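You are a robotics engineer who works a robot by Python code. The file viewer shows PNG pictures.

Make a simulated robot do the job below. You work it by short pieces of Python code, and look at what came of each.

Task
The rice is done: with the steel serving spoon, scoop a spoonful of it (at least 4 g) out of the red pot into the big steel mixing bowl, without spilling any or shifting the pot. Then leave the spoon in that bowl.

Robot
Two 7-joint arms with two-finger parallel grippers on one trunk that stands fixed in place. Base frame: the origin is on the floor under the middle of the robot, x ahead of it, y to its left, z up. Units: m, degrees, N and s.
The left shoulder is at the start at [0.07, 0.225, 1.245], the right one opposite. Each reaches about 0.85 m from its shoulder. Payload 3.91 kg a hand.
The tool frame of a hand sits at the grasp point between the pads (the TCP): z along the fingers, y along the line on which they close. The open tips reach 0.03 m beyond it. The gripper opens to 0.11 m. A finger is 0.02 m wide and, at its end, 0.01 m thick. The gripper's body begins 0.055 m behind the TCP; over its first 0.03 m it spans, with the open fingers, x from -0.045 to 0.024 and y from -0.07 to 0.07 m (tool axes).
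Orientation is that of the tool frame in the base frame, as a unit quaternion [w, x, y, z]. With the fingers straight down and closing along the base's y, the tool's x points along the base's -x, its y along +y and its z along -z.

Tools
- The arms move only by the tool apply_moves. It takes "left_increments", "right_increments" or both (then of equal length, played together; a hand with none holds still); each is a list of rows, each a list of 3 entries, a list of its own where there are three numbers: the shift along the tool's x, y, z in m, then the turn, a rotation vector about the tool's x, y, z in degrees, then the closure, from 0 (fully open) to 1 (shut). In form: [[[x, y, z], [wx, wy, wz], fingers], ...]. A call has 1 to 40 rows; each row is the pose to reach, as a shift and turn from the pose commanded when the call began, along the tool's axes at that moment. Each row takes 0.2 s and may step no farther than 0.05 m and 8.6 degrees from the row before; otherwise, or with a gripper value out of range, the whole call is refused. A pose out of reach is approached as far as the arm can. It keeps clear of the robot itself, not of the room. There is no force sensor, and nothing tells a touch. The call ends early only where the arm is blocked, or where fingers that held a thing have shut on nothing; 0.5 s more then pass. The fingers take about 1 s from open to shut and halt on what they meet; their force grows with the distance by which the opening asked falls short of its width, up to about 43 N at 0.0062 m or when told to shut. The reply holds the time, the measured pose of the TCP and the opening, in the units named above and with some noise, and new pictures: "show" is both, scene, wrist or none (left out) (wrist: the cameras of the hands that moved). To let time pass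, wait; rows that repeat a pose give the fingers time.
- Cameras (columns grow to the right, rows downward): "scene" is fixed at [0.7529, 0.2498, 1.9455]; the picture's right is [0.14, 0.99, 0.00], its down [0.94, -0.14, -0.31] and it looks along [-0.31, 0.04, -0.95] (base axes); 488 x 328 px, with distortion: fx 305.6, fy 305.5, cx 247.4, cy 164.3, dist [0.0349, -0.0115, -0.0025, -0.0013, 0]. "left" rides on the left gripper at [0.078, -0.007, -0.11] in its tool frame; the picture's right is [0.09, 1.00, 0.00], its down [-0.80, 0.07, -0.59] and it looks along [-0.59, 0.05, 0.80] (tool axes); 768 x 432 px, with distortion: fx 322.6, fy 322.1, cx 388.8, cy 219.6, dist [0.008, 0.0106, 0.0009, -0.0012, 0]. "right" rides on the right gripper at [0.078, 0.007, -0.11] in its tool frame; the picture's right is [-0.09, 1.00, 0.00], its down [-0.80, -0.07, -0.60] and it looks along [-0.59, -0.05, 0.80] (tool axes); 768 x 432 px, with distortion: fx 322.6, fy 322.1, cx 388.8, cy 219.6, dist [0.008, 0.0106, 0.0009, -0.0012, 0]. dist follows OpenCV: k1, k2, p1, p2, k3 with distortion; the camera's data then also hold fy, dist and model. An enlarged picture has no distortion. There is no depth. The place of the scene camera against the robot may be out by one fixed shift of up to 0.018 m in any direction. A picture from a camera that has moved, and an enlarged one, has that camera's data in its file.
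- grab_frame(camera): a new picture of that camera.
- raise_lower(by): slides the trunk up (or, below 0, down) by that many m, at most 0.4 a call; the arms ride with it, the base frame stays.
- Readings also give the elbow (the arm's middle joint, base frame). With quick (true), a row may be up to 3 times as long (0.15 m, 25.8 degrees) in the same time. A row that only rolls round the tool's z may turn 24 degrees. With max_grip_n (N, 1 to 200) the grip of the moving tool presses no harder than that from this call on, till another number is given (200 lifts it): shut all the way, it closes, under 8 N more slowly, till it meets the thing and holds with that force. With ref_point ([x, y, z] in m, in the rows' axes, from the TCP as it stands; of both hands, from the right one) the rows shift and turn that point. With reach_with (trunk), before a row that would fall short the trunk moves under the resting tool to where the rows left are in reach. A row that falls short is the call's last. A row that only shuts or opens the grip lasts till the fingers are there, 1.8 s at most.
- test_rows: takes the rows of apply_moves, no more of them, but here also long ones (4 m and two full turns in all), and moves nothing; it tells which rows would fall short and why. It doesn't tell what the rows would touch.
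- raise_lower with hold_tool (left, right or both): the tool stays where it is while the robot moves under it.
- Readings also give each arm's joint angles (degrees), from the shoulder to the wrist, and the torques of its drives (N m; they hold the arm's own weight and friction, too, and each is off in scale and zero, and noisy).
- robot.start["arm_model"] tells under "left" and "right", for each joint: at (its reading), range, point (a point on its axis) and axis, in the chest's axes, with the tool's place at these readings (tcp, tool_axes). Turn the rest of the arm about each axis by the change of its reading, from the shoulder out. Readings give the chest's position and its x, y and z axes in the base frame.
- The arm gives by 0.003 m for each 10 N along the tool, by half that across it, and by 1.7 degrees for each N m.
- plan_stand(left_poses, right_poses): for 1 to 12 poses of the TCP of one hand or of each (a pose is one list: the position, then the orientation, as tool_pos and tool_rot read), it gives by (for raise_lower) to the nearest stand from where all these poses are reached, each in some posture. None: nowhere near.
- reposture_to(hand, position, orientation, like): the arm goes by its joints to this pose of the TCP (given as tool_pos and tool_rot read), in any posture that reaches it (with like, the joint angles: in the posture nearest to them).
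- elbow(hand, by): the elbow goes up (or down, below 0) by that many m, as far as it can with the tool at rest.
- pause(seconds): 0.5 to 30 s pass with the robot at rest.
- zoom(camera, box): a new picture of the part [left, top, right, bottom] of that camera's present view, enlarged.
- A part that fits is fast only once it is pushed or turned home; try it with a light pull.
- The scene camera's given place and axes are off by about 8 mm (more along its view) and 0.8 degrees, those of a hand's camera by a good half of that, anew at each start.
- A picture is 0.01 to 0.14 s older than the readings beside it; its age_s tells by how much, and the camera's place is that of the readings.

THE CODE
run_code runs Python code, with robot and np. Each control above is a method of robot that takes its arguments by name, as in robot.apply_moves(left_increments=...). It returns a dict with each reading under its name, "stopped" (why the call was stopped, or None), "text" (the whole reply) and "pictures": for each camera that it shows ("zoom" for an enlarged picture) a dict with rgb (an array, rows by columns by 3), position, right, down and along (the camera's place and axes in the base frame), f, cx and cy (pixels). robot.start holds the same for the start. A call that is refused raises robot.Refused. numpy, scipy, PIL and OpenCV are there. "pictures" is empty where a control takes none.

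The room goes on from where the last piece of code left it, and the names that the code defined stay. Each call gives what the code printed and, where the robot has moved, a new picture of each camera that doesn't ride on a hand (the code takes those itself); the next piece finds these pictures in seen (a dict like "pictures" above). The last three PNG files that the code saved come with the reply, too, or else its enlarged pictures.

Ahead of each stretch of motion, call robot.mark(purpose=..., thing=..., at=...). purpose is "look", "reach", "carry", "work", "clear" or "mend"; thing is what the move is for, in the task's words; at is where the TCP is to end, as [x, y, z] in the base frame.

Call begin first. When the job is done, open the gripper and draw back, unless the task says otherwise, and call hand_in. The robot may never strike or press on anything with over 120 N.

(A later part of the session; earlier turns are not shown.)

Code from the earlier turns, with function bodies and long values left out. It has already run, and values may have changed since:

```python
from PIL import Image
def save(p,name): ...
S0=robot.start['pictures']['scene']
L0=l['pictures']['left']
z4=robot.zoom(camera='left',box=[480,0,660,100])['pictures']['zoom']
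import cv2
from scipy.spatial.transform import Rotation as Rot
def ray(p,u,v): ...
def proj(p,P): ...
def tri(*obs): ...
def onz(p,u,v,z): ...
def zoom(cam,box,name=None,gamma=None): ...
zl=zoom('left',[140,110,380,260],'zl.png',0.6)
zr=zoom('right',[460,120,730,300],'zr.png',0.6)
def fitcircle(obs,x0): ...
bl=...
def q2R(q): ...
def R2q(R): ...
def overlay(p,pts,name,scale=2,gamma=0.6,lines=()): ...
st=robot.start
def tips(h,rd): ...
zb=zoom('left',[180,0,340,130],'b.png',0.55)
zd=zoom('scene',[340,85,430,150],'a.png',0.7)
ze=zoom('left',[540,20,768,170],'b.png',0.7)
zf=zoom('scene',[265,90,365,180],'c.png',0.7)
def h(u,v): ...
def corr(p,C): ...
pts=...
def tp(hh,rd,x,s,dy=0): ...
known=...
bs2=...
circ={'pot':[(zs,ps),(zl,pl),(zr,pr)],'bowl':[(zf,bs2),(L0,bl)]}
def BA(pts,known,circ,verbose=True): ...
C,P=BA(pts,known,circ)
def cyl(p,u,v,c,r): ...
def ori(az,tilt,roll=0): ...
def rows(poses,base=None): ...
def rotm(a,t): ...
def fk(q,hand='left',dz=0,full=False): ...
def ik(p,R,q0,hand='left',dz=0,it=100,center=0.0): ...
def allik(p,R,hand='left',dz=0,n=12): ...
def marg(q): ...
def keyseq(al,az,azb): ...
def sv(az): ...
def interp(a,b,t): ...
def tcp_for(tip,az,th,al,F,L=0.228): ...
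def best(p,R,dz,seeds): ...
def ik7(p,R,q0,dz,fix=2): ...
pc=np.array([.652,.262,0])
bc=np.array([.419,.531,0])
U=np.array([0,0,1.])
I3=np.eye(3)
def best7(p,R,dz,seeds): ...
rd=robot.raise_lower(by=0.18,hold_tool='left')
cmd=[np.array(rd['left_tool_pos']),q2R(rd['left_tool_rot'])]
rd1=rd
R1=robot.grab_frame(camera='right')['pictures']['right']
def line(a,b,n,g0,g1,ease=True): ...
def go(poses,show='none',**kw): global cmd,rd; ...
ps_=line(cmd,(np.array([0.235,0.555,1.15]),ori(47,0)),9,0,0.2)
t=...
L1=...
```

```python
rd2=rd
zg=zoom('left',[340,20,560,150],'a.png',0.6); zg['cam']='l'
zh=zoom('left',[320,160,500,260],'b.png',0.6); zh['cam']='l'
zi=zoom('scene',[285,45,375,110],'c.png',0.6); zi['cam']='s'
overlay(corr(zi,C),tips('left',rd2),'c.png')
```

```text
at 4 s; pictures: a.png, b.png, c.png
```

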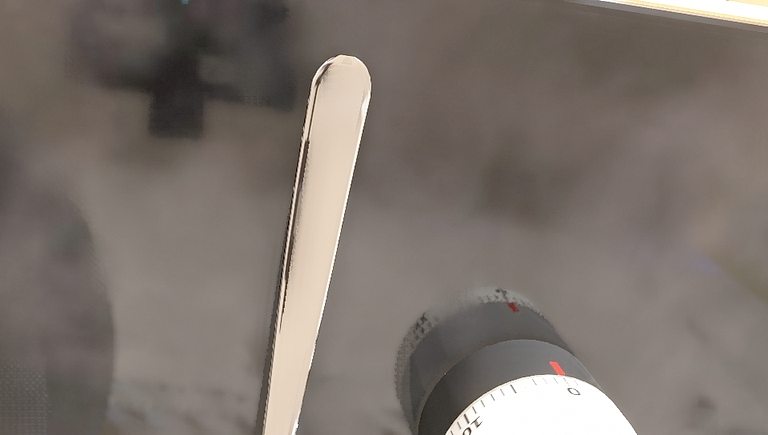

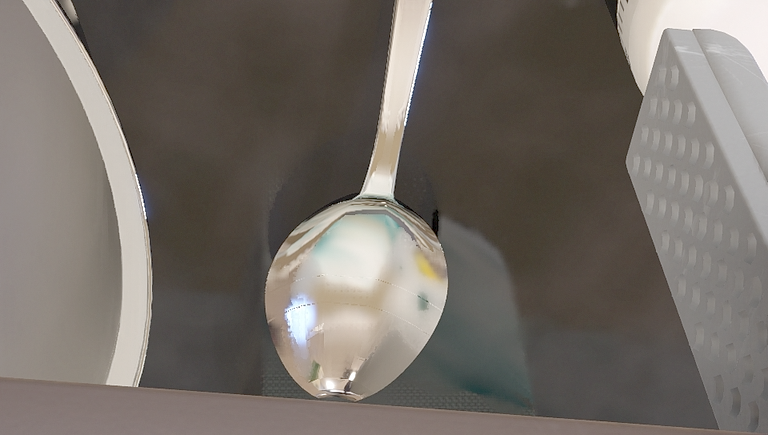

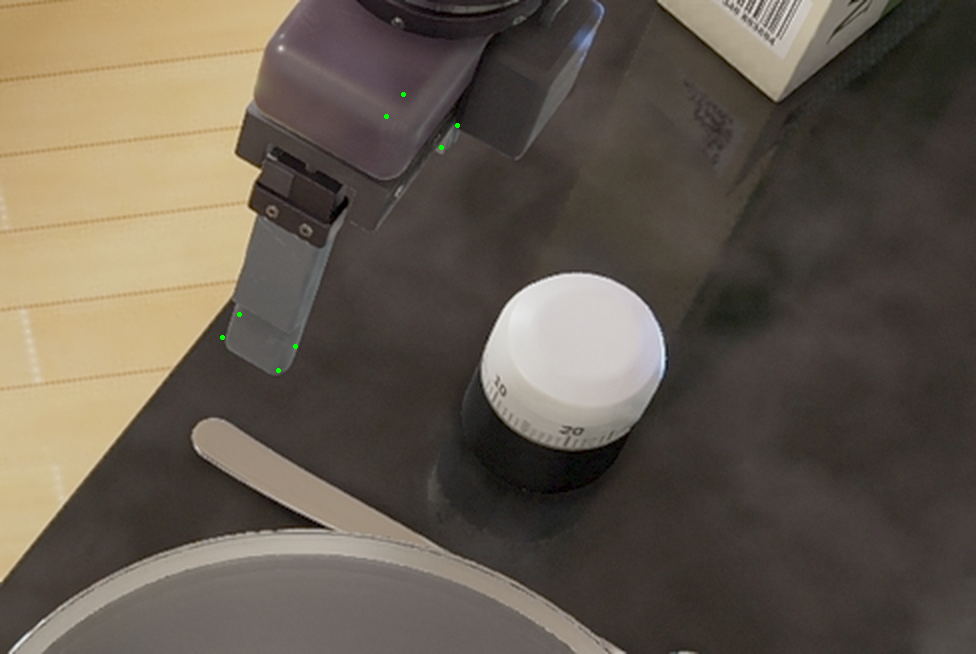

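```python
pts['hend']=[(zi,*h(195,430)),(zg,344,55)]
pts['sptip']=[(zd,*h(276,392)),(ze,194,143),(zh,338,401)]
pts['neck']=[(z4,338,68),(zh,377,196)]
pts['bowlc']=[(zf,*h(431,416)),(L0,*h(847,176)),(L1,*h(515,314))]
pts['carton']=[(zi,*h(778,101)),(L1,*h(1263,325))]
known+= [(zi,*h(252,361),tp('left',rd2,0,-1,0.01)),(L1,*h(600,299),tp('left',rd2,.009,-1)),(L1,*h(952,332),tp('left',rd2,.009,1))]
circ['bowl']=[(zf,bs2),(L0,bl),(L1,[h(*a) for a in [(62,280),(85,205),(160,143),(290,117),(420,142),(540,197),(640,280),(700,385),(712,460),(120,435),(200,510),(75,350)]])]
C,P=BA(pts,known,circ)
# handle edges: planes from scene view cut by rays from hand view
def plane_hit(pA,a,b,pB,uv):
    o,d1=ray(pA,*a);_,d2=ray(pA,*b);n=np.cross(d1,d2);o2,d=ray(pB,*uv);return o2+d*((o-o2)@n)/(d@n)
for uv in [(370,95),(353,170),(333,260),(314,350)]: print('Ledge',plane_hit(corr(zi,C),h(228,422),h(440,548),corr(zg,C),uv).round(4))
for uv in [(311,90),(297,160),(284,250),(272,330)]: print('Redge',plane_hit(corr(zi,C),h(202,459),h(335,529),corr(zg,C),uv).round(4))
```

```text
s [ 0.0165  0.0197 -0.0102] [-0.37 -0.07 -0.1 ]
l [ 0.0005  0.002  -0.0081] [-0.07  0.23 -0.32]
r [-0.0023  0.0045 -0.002 ] [ 0.21  0.04 -0.41]
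ccorner [0.3704 0.3299 0.9068] [0.0007, 0.0003, 0.0004]
scorner [0.3757 0.3236 0.8829] [0.0003, 0.0003]
bar [0.3716 0.2462 0.7424] [0.0004, 0.0005, 0.0004]
box1 [0.4063 0.7633 1.0838] [0.0006, 0.0006]
box2 [0.4319 0.7805 1.0839] [0.0007, 0.0007]
box3 [0.3483 0.8457 1.0857] [0.0, 0.0]
box4 [0.3745 0.8639 1.0861] [0.0, 0.0]
boxb1 [0.404  0.7563 0.9149] [0.0, 0.0]
boxb2 [0.4385 0.78   0.9144] [0.0004, 0.0004]
bowlc [0.4157 0.5304 0.9143] [0.0008, 0.0013, 0.0008]
sptip [0.3657 0.7462 0.932 ] [0.0002, 0.0011, 0.0011]
g1 [0.5126 0.2622 0.8991] [0.0003, 0.0003]
g2 [0.6531 0.4    0.8903] [0.0004, 0.0004]
g3 [0.6487 0.1251 0.9006] [0.0004, 0.0004]
hend [0.1755 0.5561 0.9136] [0.0004, 0.0004]
neck [0.306  0.6876 0.9335] [0.0002, 0.0002]
carton [0.0641 0.8106 0.9156] [0.0, 0.0]
pot [0.6508 0.2623 1.0425 0.1078] 
bowl [0.4177 0.5309 1.0372 0.1302] 
rms 0.5343510431424126 2.6853467540680254
Ledge [0.175  0.5695 0.9138]
Ledge [0.19   0.5833 0.9161]
Ledge [0.2091 0.6012 0.9187]
Ledge [0.2297 0.6211 0.9209]
Redge [0.1881 0.5584 0.9106]
Redge [0.2019 0.5709 0.9149]
Redge [0.2197 0.5895 0.9177]
Redge [0.2369 0.6072 0.9207]
at 4 s; pictures: none, as the robot has not moved
```

```python
G=np.array([0.211,0.592,0.9415])
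robot.mark(purpose='reach',thing='steel serving spoon',at=G.tolist())
def spline(keys,n,g0,g1,w=None):
    # smooth path through key poses
    from scipy.interpolate import PchipInterpolator
    Rb=keys[len(keys)//2][1]
    X=np.array([np.concatenate([k[0],Rot.from_matrix(Rb.T@k[1]).as_rotvec()]) for k in keys])
    d=np.linalg.norm(np.diff(X,axis=0)*[1,1,1,.3,.3,.3],axis=1) if w is None else np.array(w,float)
    u=np.concatenate([[0],np.cumsum(d)]);u/=u[-1]; f=PchipInterpolator(u,X); out=[]
    for i in range(1,n+1):
        t=i/n;t=0.5*t+0.5*(3*t*t-2*t**3);x=f(t); out.append((x[:3],Rb@Rot.from_rotvec(x[3:]).as_matrix(),g0+(g1-g0)*t))
    return out
ps_=spline([tuple(cmd),(np.array([0.214,0.587,1.06]),ori(45.5,0)),(np.array([0.211,0.592,0.975]),ori(45,0))],7,0.2,0.6)
t=robot.test_rows(left_increments=rows(ps_+[(G,ori(45,0),0.6)]))['text']; print(t)
if t.startswith('every'):
    go(ps_,show='wrist'); rd3=rd
    L2=robot.grab_frame(camera='left')['pictures']['left'];L2['cam']='l'
    overlay(corr(L2,C),tips('left',rd3)+[p*[1,1,-1]+[0,0,2*0.91] for p in tips('left',rd3)]+[P['hend'],G-[0,0,.024]],'a.png',gamma=0.6)
    zj=zoom('left',[280,20,520,200],'b.png',0.5); zj['cam']='l'
    zk=zoom('scene',[275,60,355,115],'c.png',0.5); zk['cam']='s'
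```

```text
every row is in reach
clock: 6.0
left_tool_pos: [0.2112, 0.5895, 0.9759]
left_tool_rot: [0.002, -0.382, 0.924, -0.001]
left_opening: 0.0439
left_joint angles: [103.0, 21.4, 103.7, 106.4, 69.0, 6.1, -172.7]
left_joint torques: [10.33, -2.81, -7.83, -1.06, 0.06, -0.05, 0.0]
left_elbow: [0.3363, 0.3529, 1.3444]
left joints allow a turn about the tool's z of: [0.0, -360.0]
trunk travel left (down, up): [-0.781, 0.159]
chest position: [0.0045, 0.0018, 1.2861] 
stopped None err [ 0.0002 -0.0025  0.0009] [-0.02 -0.26 -0.08]
at 6 s; pictures: scene, a.png, b.png, c.png
```

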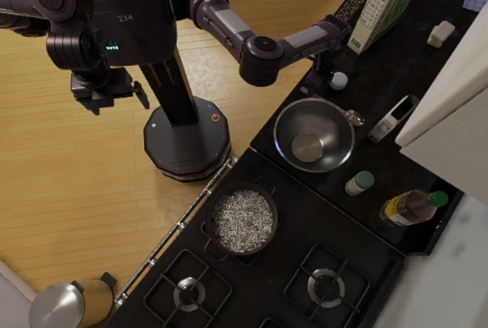

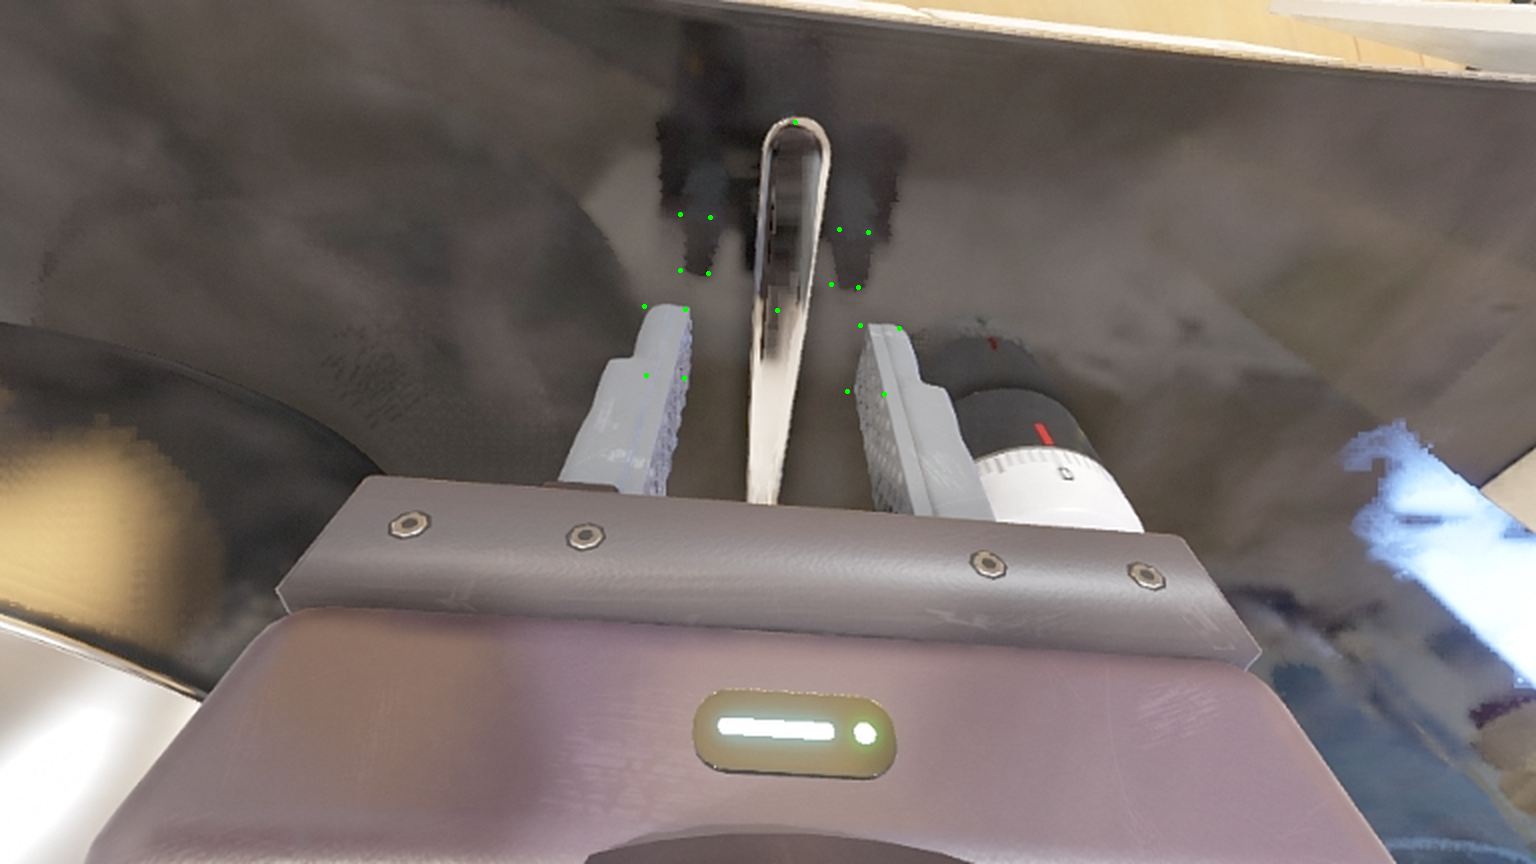

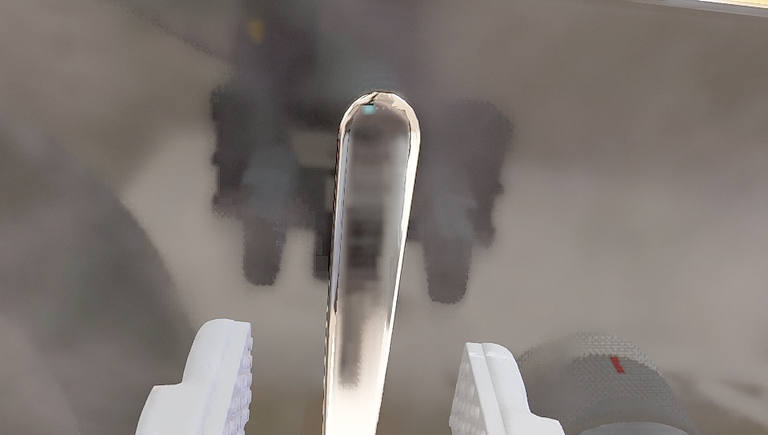

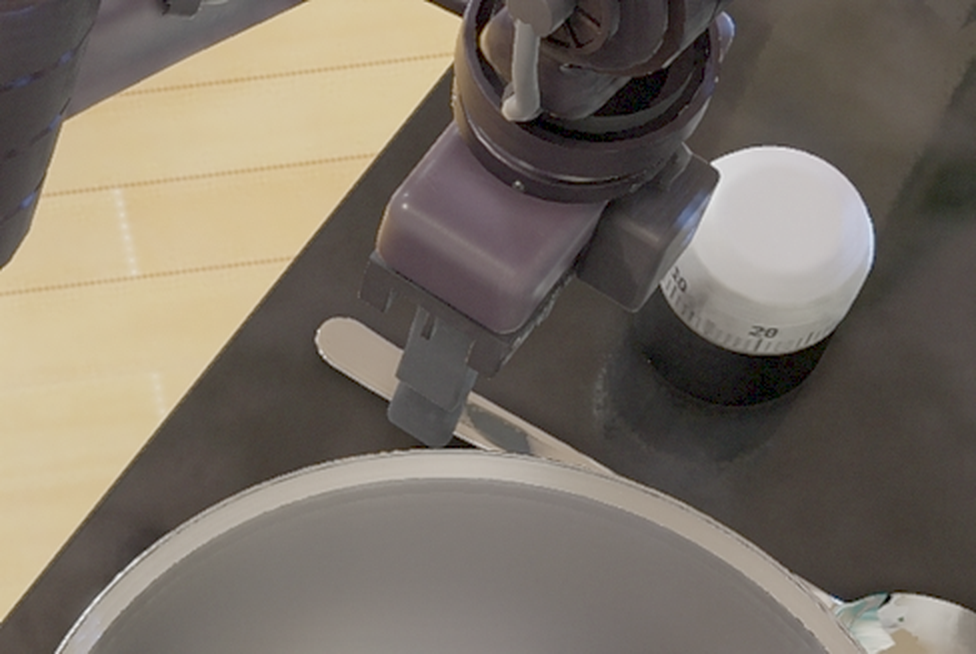

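```python
a_=tri((corr(zg,C),558,369),(corr(L2,C),*h(1044,434)));b_=tri((corr(zg,C),513,306),(corr(zj,C),617,364)); print(a_,b_,(a_[0][2]+b_[0][2])/2)
G=np.array([0.2105,0.5925,0.9418])
go(line(cmd,(G,ori(45.5,0)),4,0.6,0.68)); rd4=rd
L3=robot.grab_frame(camera='left')['pictures']['left'];L3['cam']='l'
zm=zoom('left',[300,100,480,220]); zm['cam']='l'
overlay(corr(zm,C),tips('left',rd4)+[p*[1,1,-1]+[0,0,2*0.91] for p in tips('left',rd4)],'a.png',gamma=0.5)
overlay(L3,[],'b.png',gamma=0.6,scale=1)
```

```text
(array([0.1694, 0.6695, 0.9337]), [0.0001, 0.0001]) (array([0.1692, 0.6679, 0.8769]), [0.0002, 0.0002]) 0.9053
clock: 7.2
left_tool_pos: [0.2116, 0.5913, 0.9441]
left_tool_rot: [0.002, -0.384, 0.923, 0.001]
left_opening: 0.0351
left_joint angles: [99.6, 23.1, 108.6, 103.9, 66.1, 2.8, -171.1]
left_joint torques: [9.11, -0.93, -6.77, -1.05, -0.15, 0.14, 0.1]
left_elbow: [0.3357, 0.3588, 1.3267]
left joints allow a turn about the tool's z of: [0.0, -360.0]
trunk travel left (down, up): [-0.781, 0.159]
chest position: [0.0047, 0.0015, 1.2861] 
stopped None err [ 0.0011 -0.0012  0.0023] [ 0.19 -0.17 -0.32]
at 7 s; pictures: scene, a.png, b.png
```

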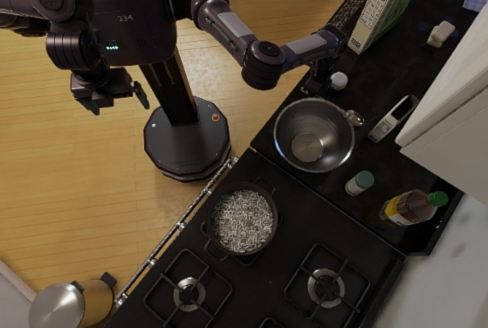

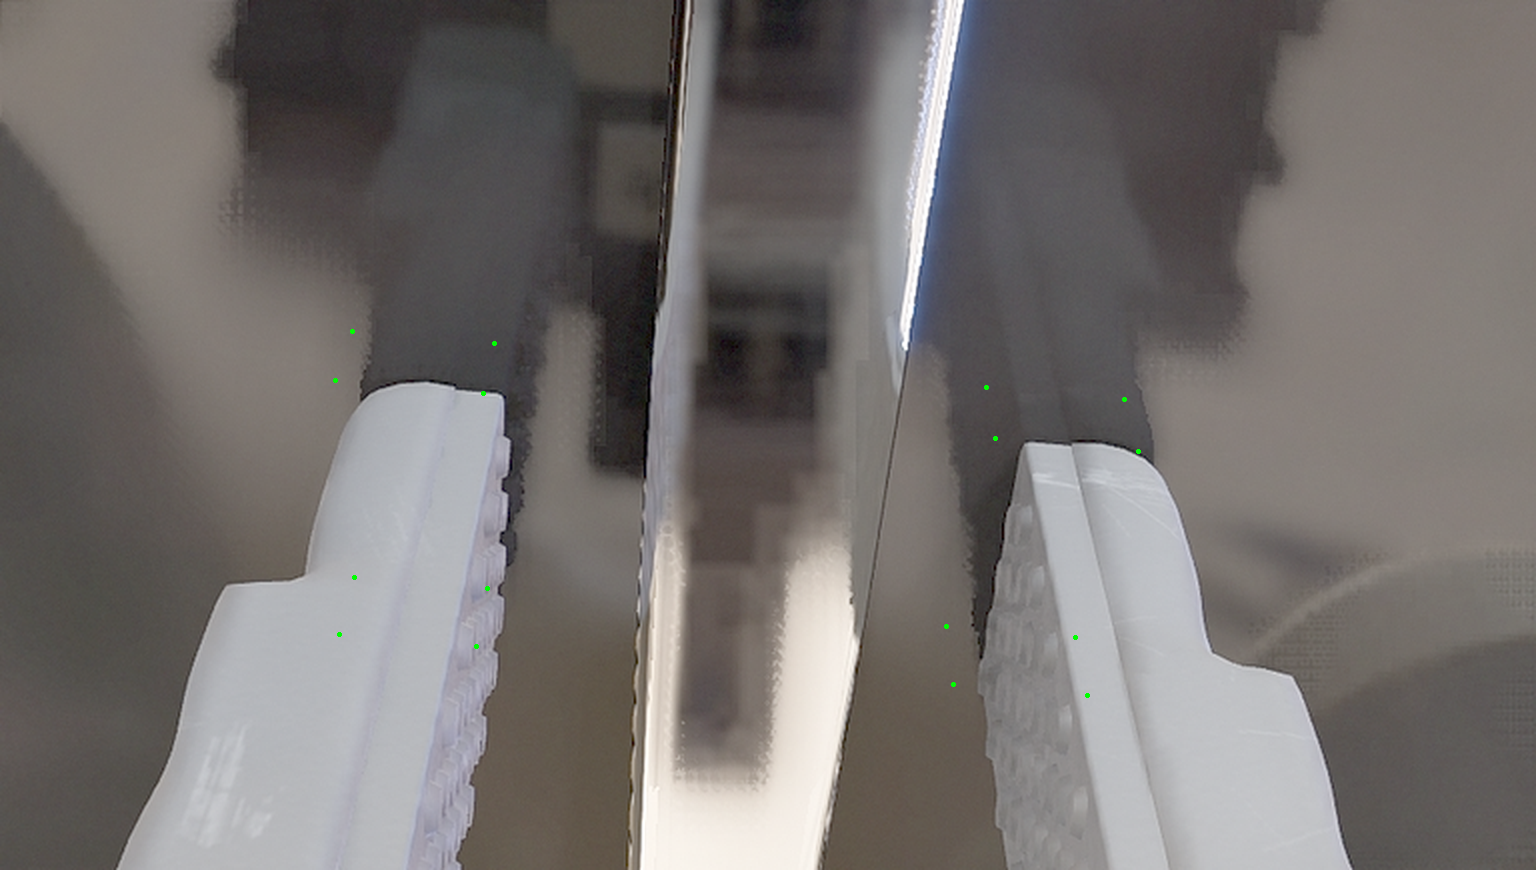

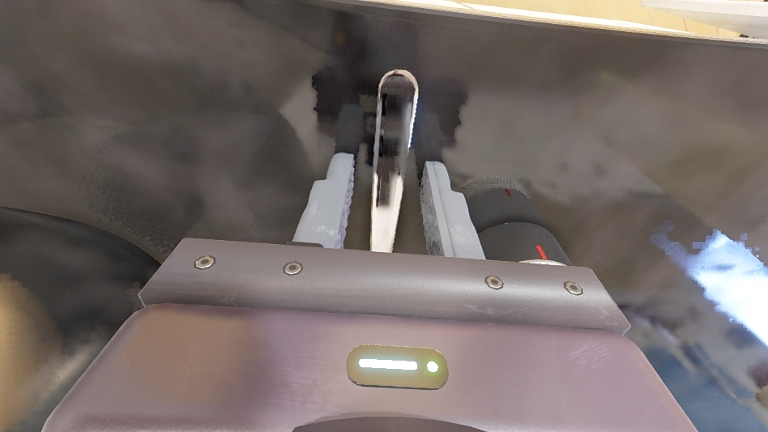

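```python
def grav_feats(q):
    pos,Rt,ps,ax=fk(q,full=True); g=np.array([0,0,9.81])
    P_=[(3,(ps[1]+ps[3])/2),(3,ps[3]),(4,(ps[3]+ps[4])/2),(5,ps[5]),(7,pos-0.1*Rt[:,2])]
    F=np.zeros((7,len(P_)))
    for k,(n,p) in enumerate(P_):
        for i in range(n): F[i,k]=np.cross(ax[i],p-ps[i])@g
    return F,np.cross(ax,pos+0.03*Rt[:,2]-ps)
data=[st,rd1,rd2,rd3]
A=np.concatenate([grav_feats(d['left_joint angles'])[0] for d in data]);b=np.concatenate([d['left_joint torques'] for d in data])
mm=np.linalg.lstsq(A,b,rcond=1e-3)[0];print(mm)
for d in data+[rd4]: print((np.array(d['left_joint torques'])-grav_feats(d['left_joint angles'])[0]@mm).round(2))
print('per N up',(-grav_feats(rd4['left_joint angles'])[1][:,2]).round(3))
zn=zoom('left',[440,160,600,270],'a.png',0.5); zn['cam']='l'
zo=zoom('left',[320,50,480,140],'b.png',0.5); zo['cam']='l'
zp=zoom('scene',[285,65,365,120],'c.png',0.45); zp['cam']='s'
```

```text
[0.67699114 1.35418495 1.78210564 0.84891129 0.85397126]
[-0.36  0.32 -0.   -0.36  0.06 -0.01  0.06]
[ 0.01  1.05  0.04 -0.64  0.16  0.1   0.09]
[-0.12  0.15 -0.22 -0.24  0.09  0.01  0.07]
[ 0.17 -0.01 -0.27 -0.    0.06 -0.04  0.  ]
[-1.08  1.18  0.72 -0.39 -0.15  0.15  0.1 ]
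per N up [-0.138  0.061  0.277  0.027  0.001  0.002  0.   ]
at 7 s; pictures: a.png, b.png, c.png
```

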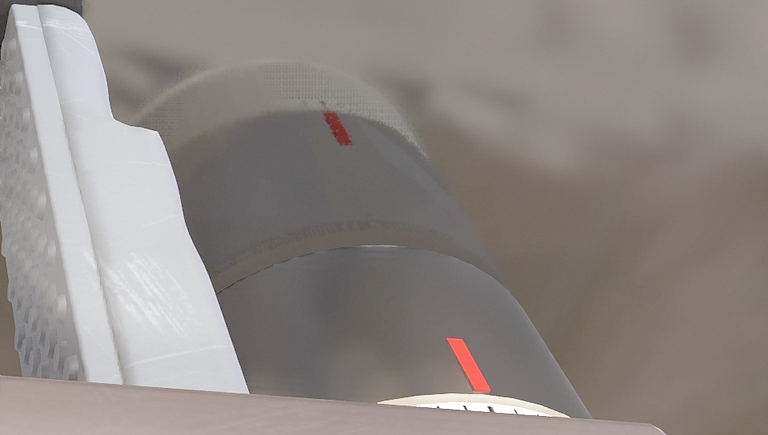

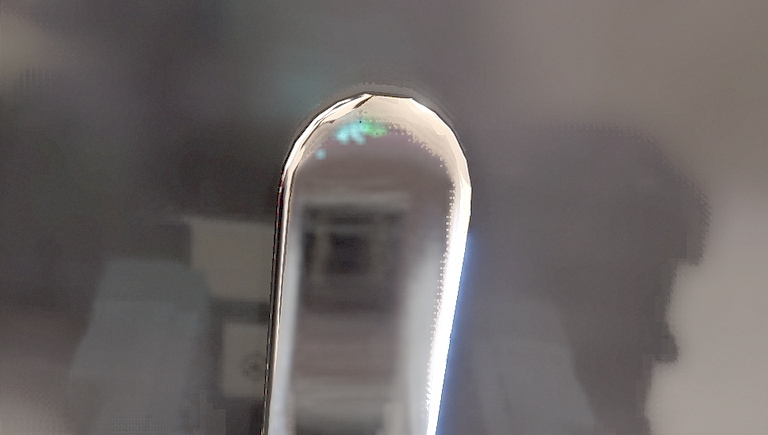

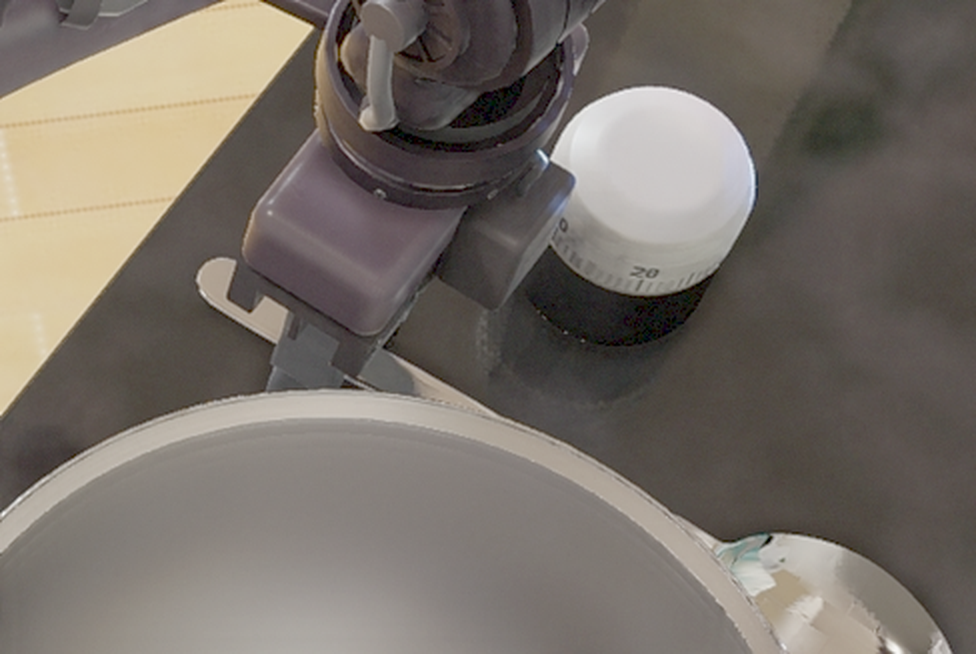

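```python
print(tri((corr(zg,C),558,369),(corr(L2,C),*h(1044,434)),(corr(zn,C),469,365)),tri((corr(zg,C),513,306),(corr(zj,C),617,364),(corr(zn,C),338,128)))
print(tri((corr(zo,C),386,93),(corr(zp,C),*h(198,268))))
print(tri((corr(zo,C),386,93),(corr(zj,C),384,92),(corr(zg,C),344,55)))
# widest width of handle vs. height
for zz in (0.905,0.91,0.915,0.92):
    print(zz,[np.linalg.norm(onz(corr(p,C),*a,zz)-onz(corr(p,C),*b,zz)).round(5) for p,a,b in [(zg,(311,88),(371,93)),(zj,(338,131),(421,138)),(zo,(278,188),(471,204))]])
# counter front edge in L1,L2,L3 and corner
for zz in (0.905,0.91,0.915,0.92):
    print(zz,[(onz(corr(p,C),*a,zz)@sv(45)).round(4) for p,a in [(zi,h(200,338)),(zi,h(5,577)),(L1,h(1300,81)),(L2,h(1300,62)),(L3,(650,30)),(zb,(540,57))]])
```

```text
(array([0.1695, 0.6679, 0.9365]), [0.0002, 0.0006, 0.0005]) (array([0.1693, 0.6662, 0.8805]), [0.0002, 0.0006, 0.0004])
(array([0.1741, 0.5559, 0.9136]), [0.0011, 0.0011])
(array([0.1751, 0.5583, 0.903 ]), [0.0007, 0.0006, 0.0002])
0.905 [np.float64(0.01822), np.float64(0.01883), np.float64(0.0187)]
0.91 [np.float64(0.01797), np.float64(0.01833), np.float64(0.0181)]
0.915 [np.float64(0.01772), np.float64(0.01783), np.float64(0.0175)]
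0.92 [np.float64(0.01747), np.float64(0.01733), np.float64(0.01689)]
0.905 [np.float64(0.4938), np.float64(0.4928), np.float64(0.4967), np.float64(0.4942), np.float64(0.4945), np.float64(0.4944)]
0.91 [np.float64(0.4949), np.float64(0.494), np.float64(0.4964), np.float64(0.4939), np.float64(0.4943), np.float64(0.4948)]
0.915 [np.float64(0.4961), np.float64(0.4951), np.float64(0.4961), np.float64(0.4937), np.float64(0.4941), np.float64(0.4952)]
0.92 [np.float64(0.4972), np.float64(0.4963), np.float64(0.4959), np.float64(0.4934), np.float64(0.4938), np.float64(0.4956)]
at 7 s; pictures: none, as the robot has not moved
```

```python
go([(G+[-0.0005,0.0005,-0.0015],ori(45.5,0),0.79)]); rd5=rd
print((np.array(rd['left_joint torques'])-grav_feats(rd['left_joint angles'])[0]@mm).round(2))
```

```text
clock: 8.0
left_tool_pos: [0.2113, 0.5911, 0.944]
left_tool_rot: [0.0, -0.388, 0.922, 0.0]
left_opening: 0.0226
left_joint angles: [99.6, 23.4, 108.7, 103.5, 66.2, 3.2, -170.5]
left_joint torques: [8.62, -0.91, -6.94, -1.7, -0.5, -0.34, 0.07]
left_elbow: [0.3337, 0.3584, 1.3225]
left joints allow a turn about the tool's z of: [0.0, -360.0]
trunk travel left (down, up): [-0.781, 0.159]
chest position: [0.0032, 0.0007, 1.2858] 
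stopped None err [ 0.0013 -0.0019  0.0037] [0.   0.   0.15]
[-1.55  1.22  0.54 -1.02 -0.5  -0.34  0.07]
at 8 s; pictures: scene
```

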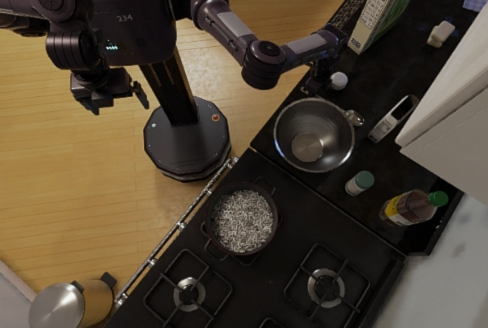

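```python
G=np.array([0.2108,0.5918,0.9438])
go([(G,ori(45.5,0),0.8),(G,ori(45.5,0),1.0)]); rd6=rd
print((np.array(rd['left_joint torques'])-grav_feats(rd['left_joint angles'])[0]@mm).round(2))
zq=zoom('left',[260,50,520,260],'a.png',0.6); zq['cam']='l'
```

```text
clock: 8.9
left_tool_pos: [0.2119, 0.5909, 0.9445]
left_tool_rot: [0.0, -0.388, 0.922, 0.0]
left_opening: 0.0163
left_joint angles: [99.7, 23.1, 108.6, 103.8, 66.3, 3.3, -170.4]
left_joint torques: [9.47, -1.94, -7.4, -0.96, 0.01, -0.02, 0.05]
left_elbow: [0.3346, 0.3601, 1.3249]
left joints allow a turn about the tool's z of: [0.0, -360.0]
trunk travel left (down, up): [-0.781, 0.159]
chest position: [0.0035, 0.0017, 1.2858] 
stopped None err [ 0.0011 -0.0009  0.0007] [0.   0.   0.15]
[-0.73  0.2   0.08 -0.28  0.01 -0.02  0.05]
at 9 s; pictures: scene, a.png
```

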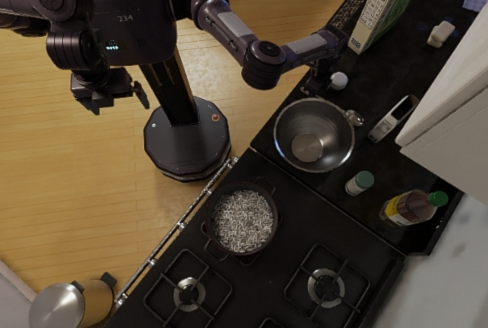

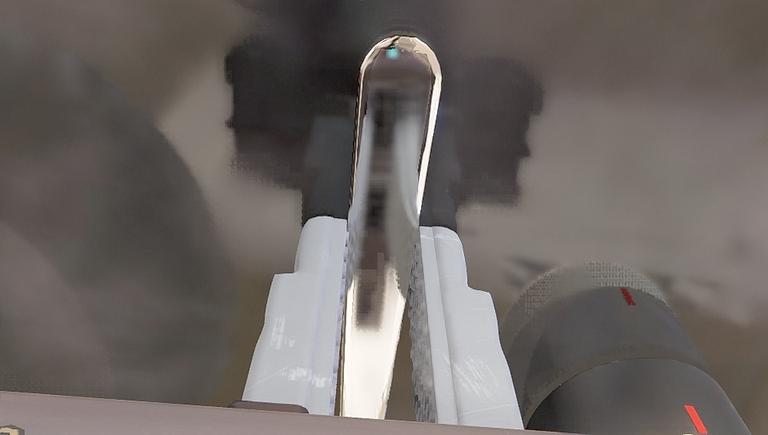

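```python
Tg=(np.array(rd6['left_tool_pos']),q2R(rd6['left_tool_rot']))
SP={k:Tg[1].T@(P[k]+[0,0,0.003]-Tg[0]) for k in ('sptip','neck','hend')}; print(SP)
robot.mark(purpose='carry',thing='steel serving spoon',at=[0.74,0.17,1.22])
ps_=spline([tuple(cmd),(np.array([0.212,0.588,1.03]),ori(47,0)),(np.array([0.225,0.565,1.10]),ori(53,0)),(np.array([0.27,0.52,1.135]),ori(63,-2))],10,1,1)
t=robot.test_rows(left_increments=rows(ps_))['text']; print(t)
def spw(d): 
    return [np.array(d['left_tool_pos'])+q2R(d['left_tool_rot'])@v for v in SP.values()]
if t.startswith('every'):
    go(ps_); rd7=rd
    zq2=zoom('left',[260,50,520,260],'a.png',0.6); zq2['cam']='l'
    u,v=proj(corr(S0,C),spw(rd)[1])[0]
    zr7=zoom('scene',[int(u-55),int(v-45),int(u+45),int(v+25)]); zr7['cam']='s'; overlay(corr(zr7,C),spw(rd),'b.png')
```

```text
{'sptip': array([-0.21857015, -0.0014342 ,  0.00953337]), 'neck': array([-0.13496721,  0.00032517,  0.00800325]), 'hend': array([0.05027452, 0.00170156, 0.02791238])}
every row is in reach
clock: 11.4
left_tool_pos: [0.2688, 0.5182, 1.1374]
left_tool_rot: [-0.014, -0.523, 0.852, -0.009]
left_opening: 0.0159
left_joint angles: [128.7, -1.3, 93.6, 117.4, 69.0, 34.0, -147.5]
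left_joint torques: [10.73, -4.78, -6.63, -4.63, 0.14, -0.19, 0.01]
left_elbow: [0.3048, 0.2379, 1.4706]
left joints allow a turn about the tool's z of: [20.0, -340.0]
trunk travel left (down, up): [-0.781, 0.159]
chest position: [0.0042, 0.0015, 1.2847] 
stopped None err [-0.0012 -0.0018  0.0024] [ 0.06 -0.08  0.09]
at 11 s; pictures: scene, a.png, b.png
```

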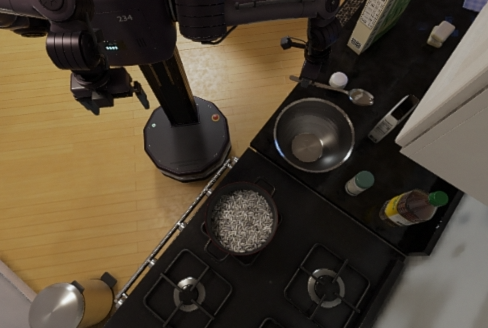

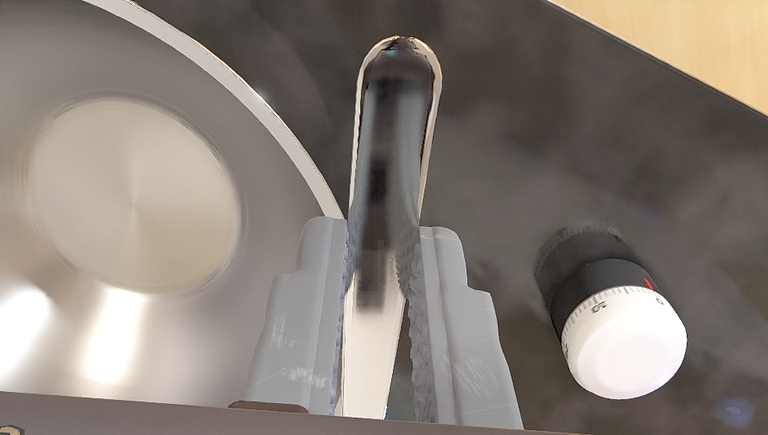

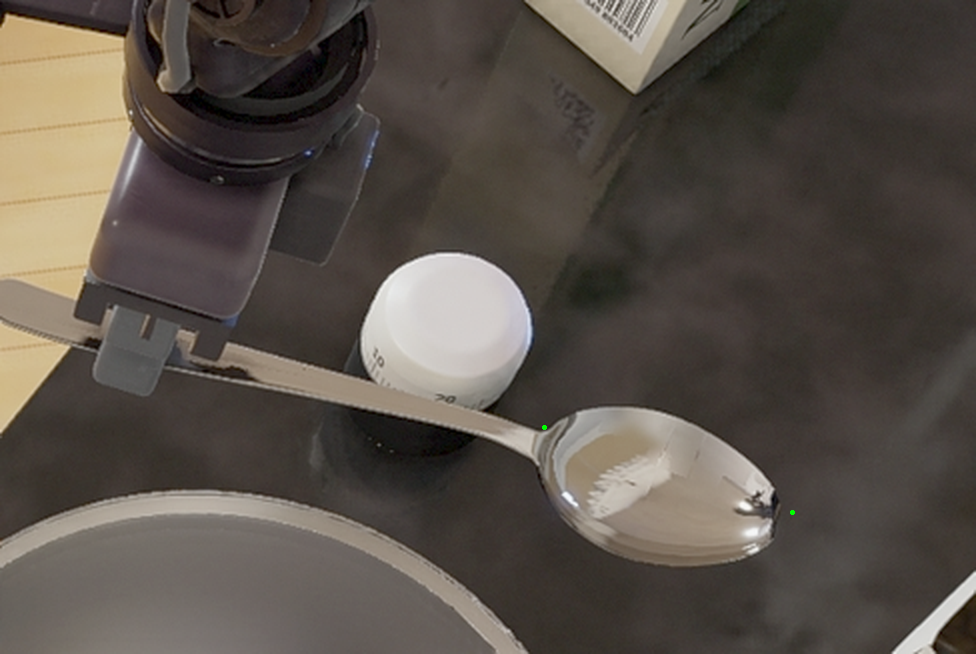

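```python
pot=P['pot']
zr2=zoom('right',[470,130,690,260],'a.png',0.6); zr2['cam']='r'
zs2=zoom('scene',[205,182,282,258],'b.png',0.7); zs2['cam']='s'
from scipy.ndimage import map_coordinates,gaussian_filter
def sweep(pa,poly,pb,zs_):
    m=np.zeros(pa['rgb'].shape[:2],np.uint8);cv2.fillPoly(m,[np.array(poly,np.int32)],1);vs,us=np.nonzero(m)
    ga=pa['rgb'].mean(2);gb=pb['rgb'].mean(2); ga=gaussian_filter(ga,1.5)-gaussian_filter(ga,12);gb=gaussian_filter(gb,1)-gaussian_filter(gb,8)
    a=ga[vs,us];A=corr(pa,C);B=corr(pb,C)
    d=A['along']+((us-A['cx'])/A['f'])[:,None]*A['right']+((vs-A['cy'])/A['f'])[:,None]*A['down']
    out=[]
    for zz in zs_:
        X=A['position']+d*((zz-A['position'][2])/d[:,2])[:,None]
        n=np.cross(d.mean(0),[0,0,1]);n/=np.linalg.norm(n)
        for off in np.arange(-.004,.0041,.001):
            uv=proj(B,X+off*n);b=map_coordinates(gb,[uv[:,1],uv[:,0]],order=1);out.append((np.corrcoef(a,b)[0,1],zz,off,*X.mean(0)[:2]))
    out.sort(reverse=True);return np.array(out[:4]).round(3)
print(sweep(zl,[(412,285),(480,345),(500,388),(360,378)],zs2,np.arange(0.94,1.03,0.002)))
print(sweep(zr,[(405,224),(490,226),(485,288),(445,272)],zs2,np.arange(0.94,1.03,0.002)))
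def cylnear(p,u,v,c,r):
    o,d=ray(p,u,v); a=d[:2]@d[:2]; e=o[:2]-c[:2]; b=2*e@d[:2]; cc=e@e-r*r
    t=(-b-np.sqrt(b*b-4*a*cc))/(2*a); return o+t*d
for r_ in (0.105,0.1,0.095,0.09): print(r_,cylnear(corr(zr,C),330,125,pot,r_)[2].round(3),cylnear(corr(zr,C),165,220,pot,r_)[2].round(3),cylnear(corr(zl,C),330,143,pot,r_)[2].round(3),cylnear(corr(zl,C),470,180,pot,r_)[2].round(3))
```

```text
[[ 0.432  0.99  -0.001  0.655  0.305]
 [ 0.426  0.99   0.     0.655  0.305]
 [ 0.389  0.988 -0.001  0.656  0.305]
 [ 0.369  0.988  0.     0.656  0.305]]
[[0.381 0.992 0.001 0.609 0.327]
 [0.352 0.992 0.    0.609 0.327]
 [0.35  0.99  0.    0.611 0.329]
 [0.331 0.992 0.002 0.609 0.327]]
0.105 0.942 0.944 0.944 0.938
0.1 0.934 0.936 0.933 0.93
0.095 0.925 0.928 0.922 0.922
0.09 0.915 0.919 0.909 0.914
at 11 s; pictures: a.png, b.png
```

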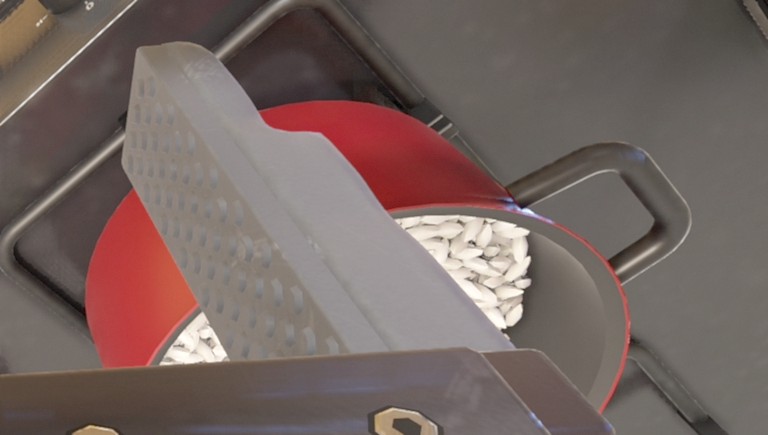

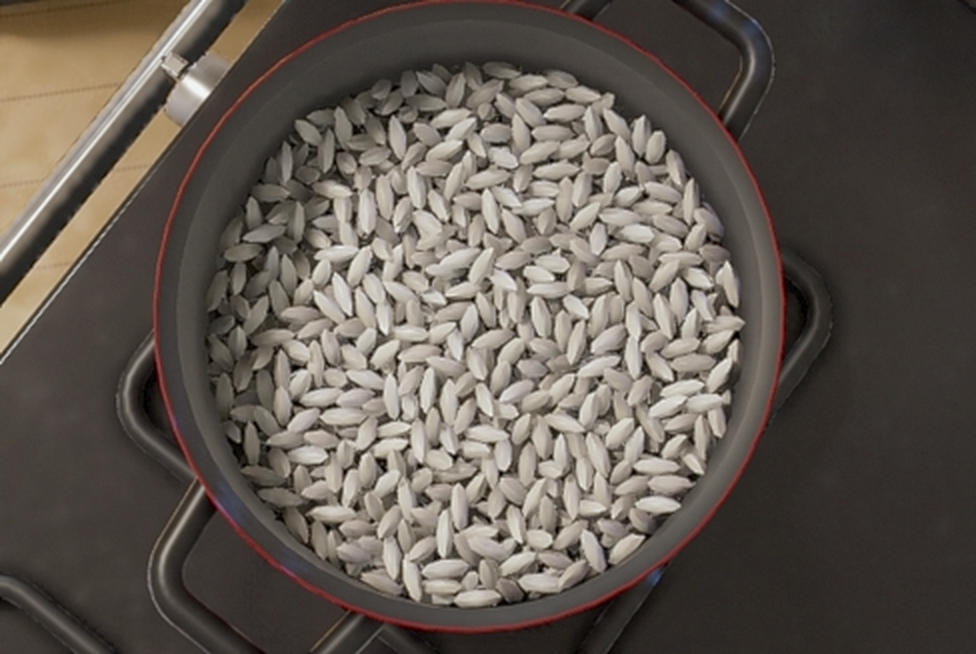

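```python
def zoomavg(cam,box,n=4):
    ps=[robot.zoom(camera=cam,box=box)['pictures']['zoom'] for i in range(n)]
    p=dict(ps[0]);p['rgb']=np.mean([q['rgb'] for q in ps],0);p['cam']=cam[0];return p
p=zoomavg('scene',[205,193,280,248],6)
im=Image.fromarray((255*(p['rgb']/255.)**0.55).astype(np.uint8)); im.resize((im.width*3,im.height*3),Image.LANCZOS).save('a.png')
p=zoomavg('right',[550,175,670,245],6)
im=Image.fromarray((255*(p['rgb']/255.)**0.9).astype(np.uint8)); im.resize((im.width*2,im.height*2),Image.LANCZOS).save('b.png')
```

```text
at 11 s; pictures: a.png, b.png
```

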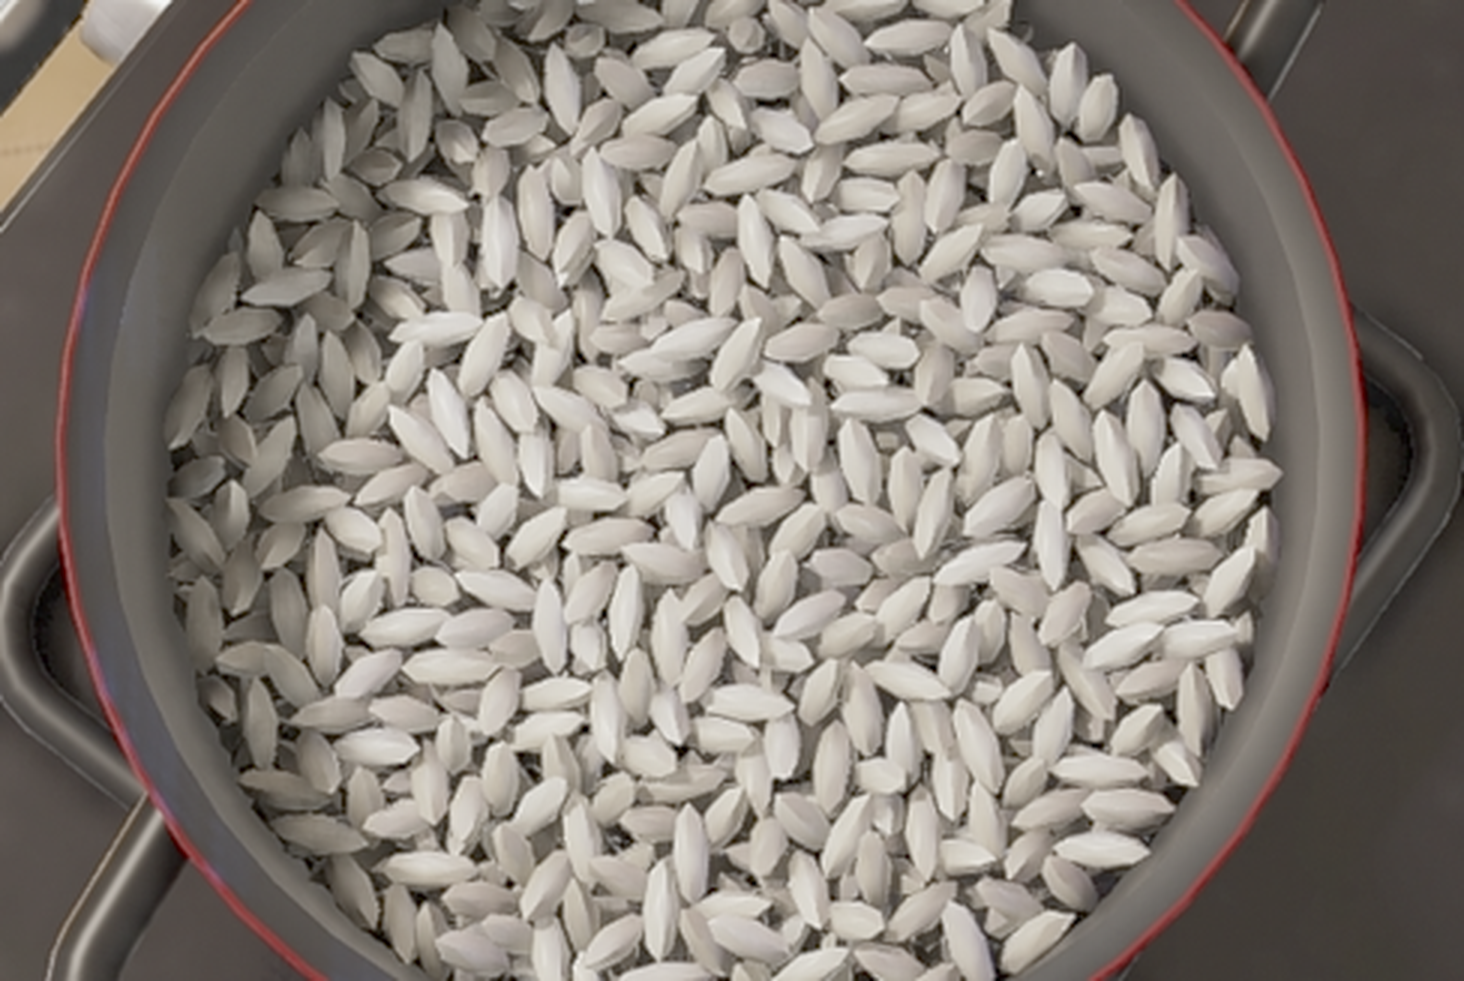

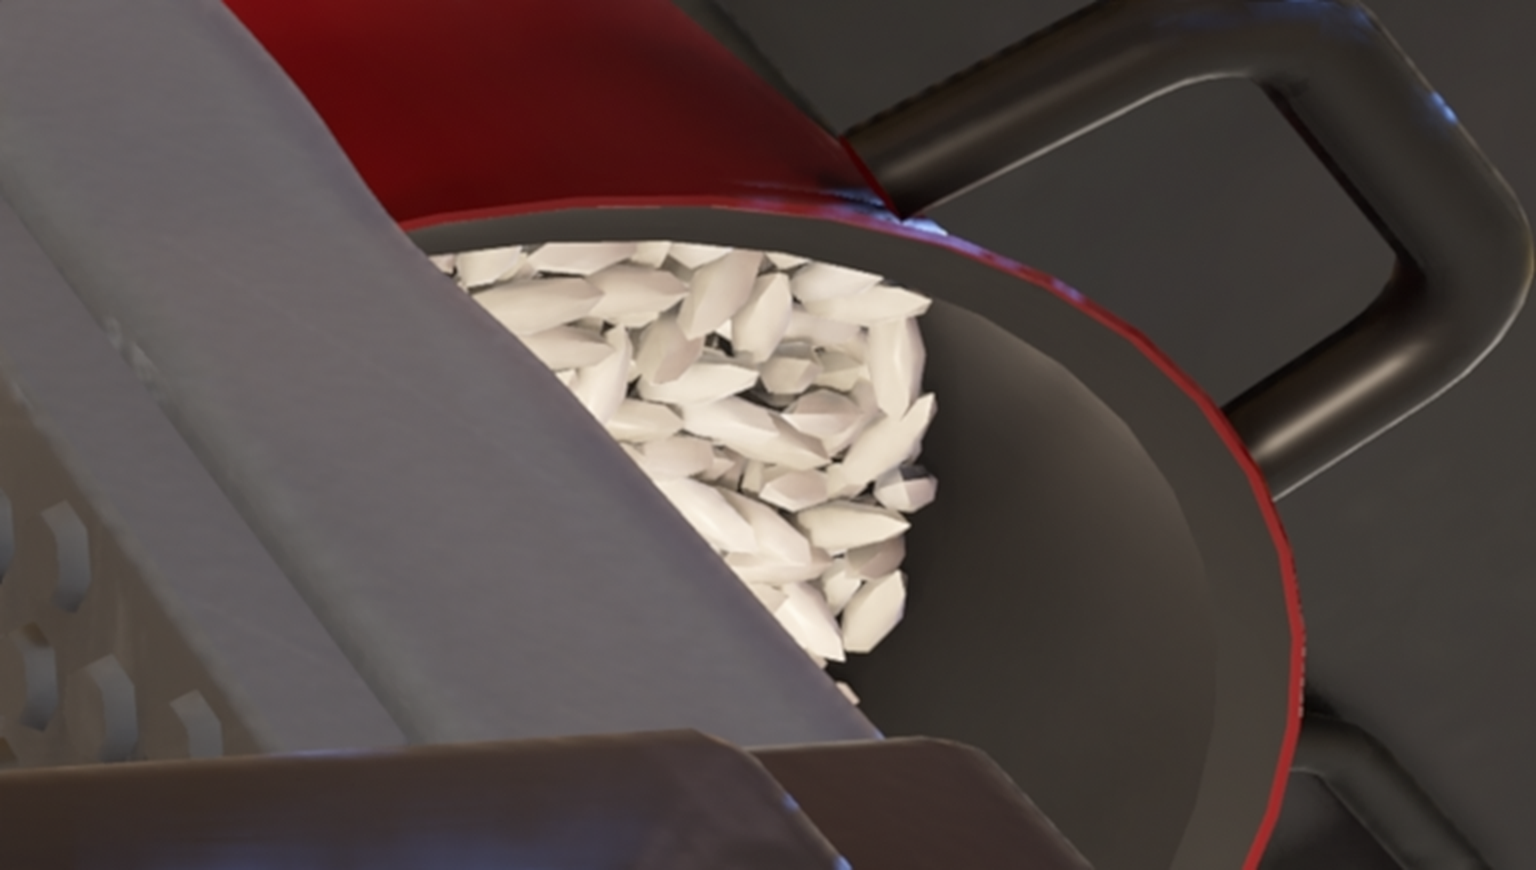

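```python
pc=np.array([P['pot'][0],P['pot'][1],0]);bc=np.array([P['bowl'][0],P['bowl'][1],0])
TIP=np.array([-0.217,-0.001,0.012])
def sp(tip,az,th,roll=0):
    R=ori(az,-th)@Rot.from_rotvec([np.radians(roll),0,0]).as_matrix()
    return np.array(tip)-R@TIP,R
prof=[(-0.02,1.03,48),(-0.02,1.0,50),(0.02,0.96,45),(0.05,0.956,37),(0.07,0.97,30),(0.072,0.987,25),(0.072,1.004,20),(0.072,1.037,10),(0.075,1.085,4)]
for a0,a1,a2 in ((110,110,110),(120,120,120),(120,115,105),(130,120,110),(125,125,110),(100,100,100)):
    seq=[(np.array([0.45,0.38,1.18]),ori(95,-15),1),(np.array([0.62,0.24,1.21]),ori(a0-5,-32),1)]
    azs=np.interp(range(9),[0,4,8],[a0,a1,a2])
    for (s_,z_,th),a in zip(prof,azs): seq.append((*sp(pc+s_*sv(a1+8)+z_*U,a,th),1))
    seq.append((*sp(bc+0.04*sv(130)+1.085*U,130,4),1))
    print(a0,a1,a2,robot.test_rows(left_increments=rows(seq))['text'])
```

```text
110 110 110 left hand would fall short: row 3, 10, 11 (row 3: joint 3, 5 at its end (1 is at the shoulder); short by 0.123 m and 14.0 degrees; another posture of the arm reaches the last pose; with reach_with the robot looks for a place from which the rows are in reach)
120 120 120 left hand would fall short: row 10, 11, 12 (row 10: joint 3 at its end (1 is at the shoulder); short by 0.009 m and 7.0 degrees; another posture of the arm reaches the last pose; with reach_with the robot looks for a place from which the rows are in reach)
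120 115 105 left hand would fall short: row 12 (row 12: the arm would meet the robot's body; short by 0.231 m and 19.0 degrees; another posture of the arm reaches the last pose; with reach_with the robot looks for a place from which the rows are in reach)
130 120 110 left hand would fall short: row 11 (row 11: joint 3 at its end (1 is at the shoulder); short by 0.028 m and 7.0 degrees; another posture of the arm reaches the last pose; with reach_with the robot looks for a place from which the rows are in reach)
125 125 110 left hand would fall short: row 11 (row 11: joint 3 at its end (1 is at the shoulder); short by 0.03 m and 7.0 degrees; another posture of the arm reaches the last pose; with reach_with the robot looks for a place from which the rows are in reach)
100 100 100 left hand would fall short: row 2, 3, 4, 5, 11 (row 2: joint 3, 5 at its end (1 is at the shoulder); short by 0.054 m and 4.0 degrees; another posture of the arm reaches the last pose; with reach_with the robot looks for a place from which the rows are in reach)
at 11 s; pictures: scene
```

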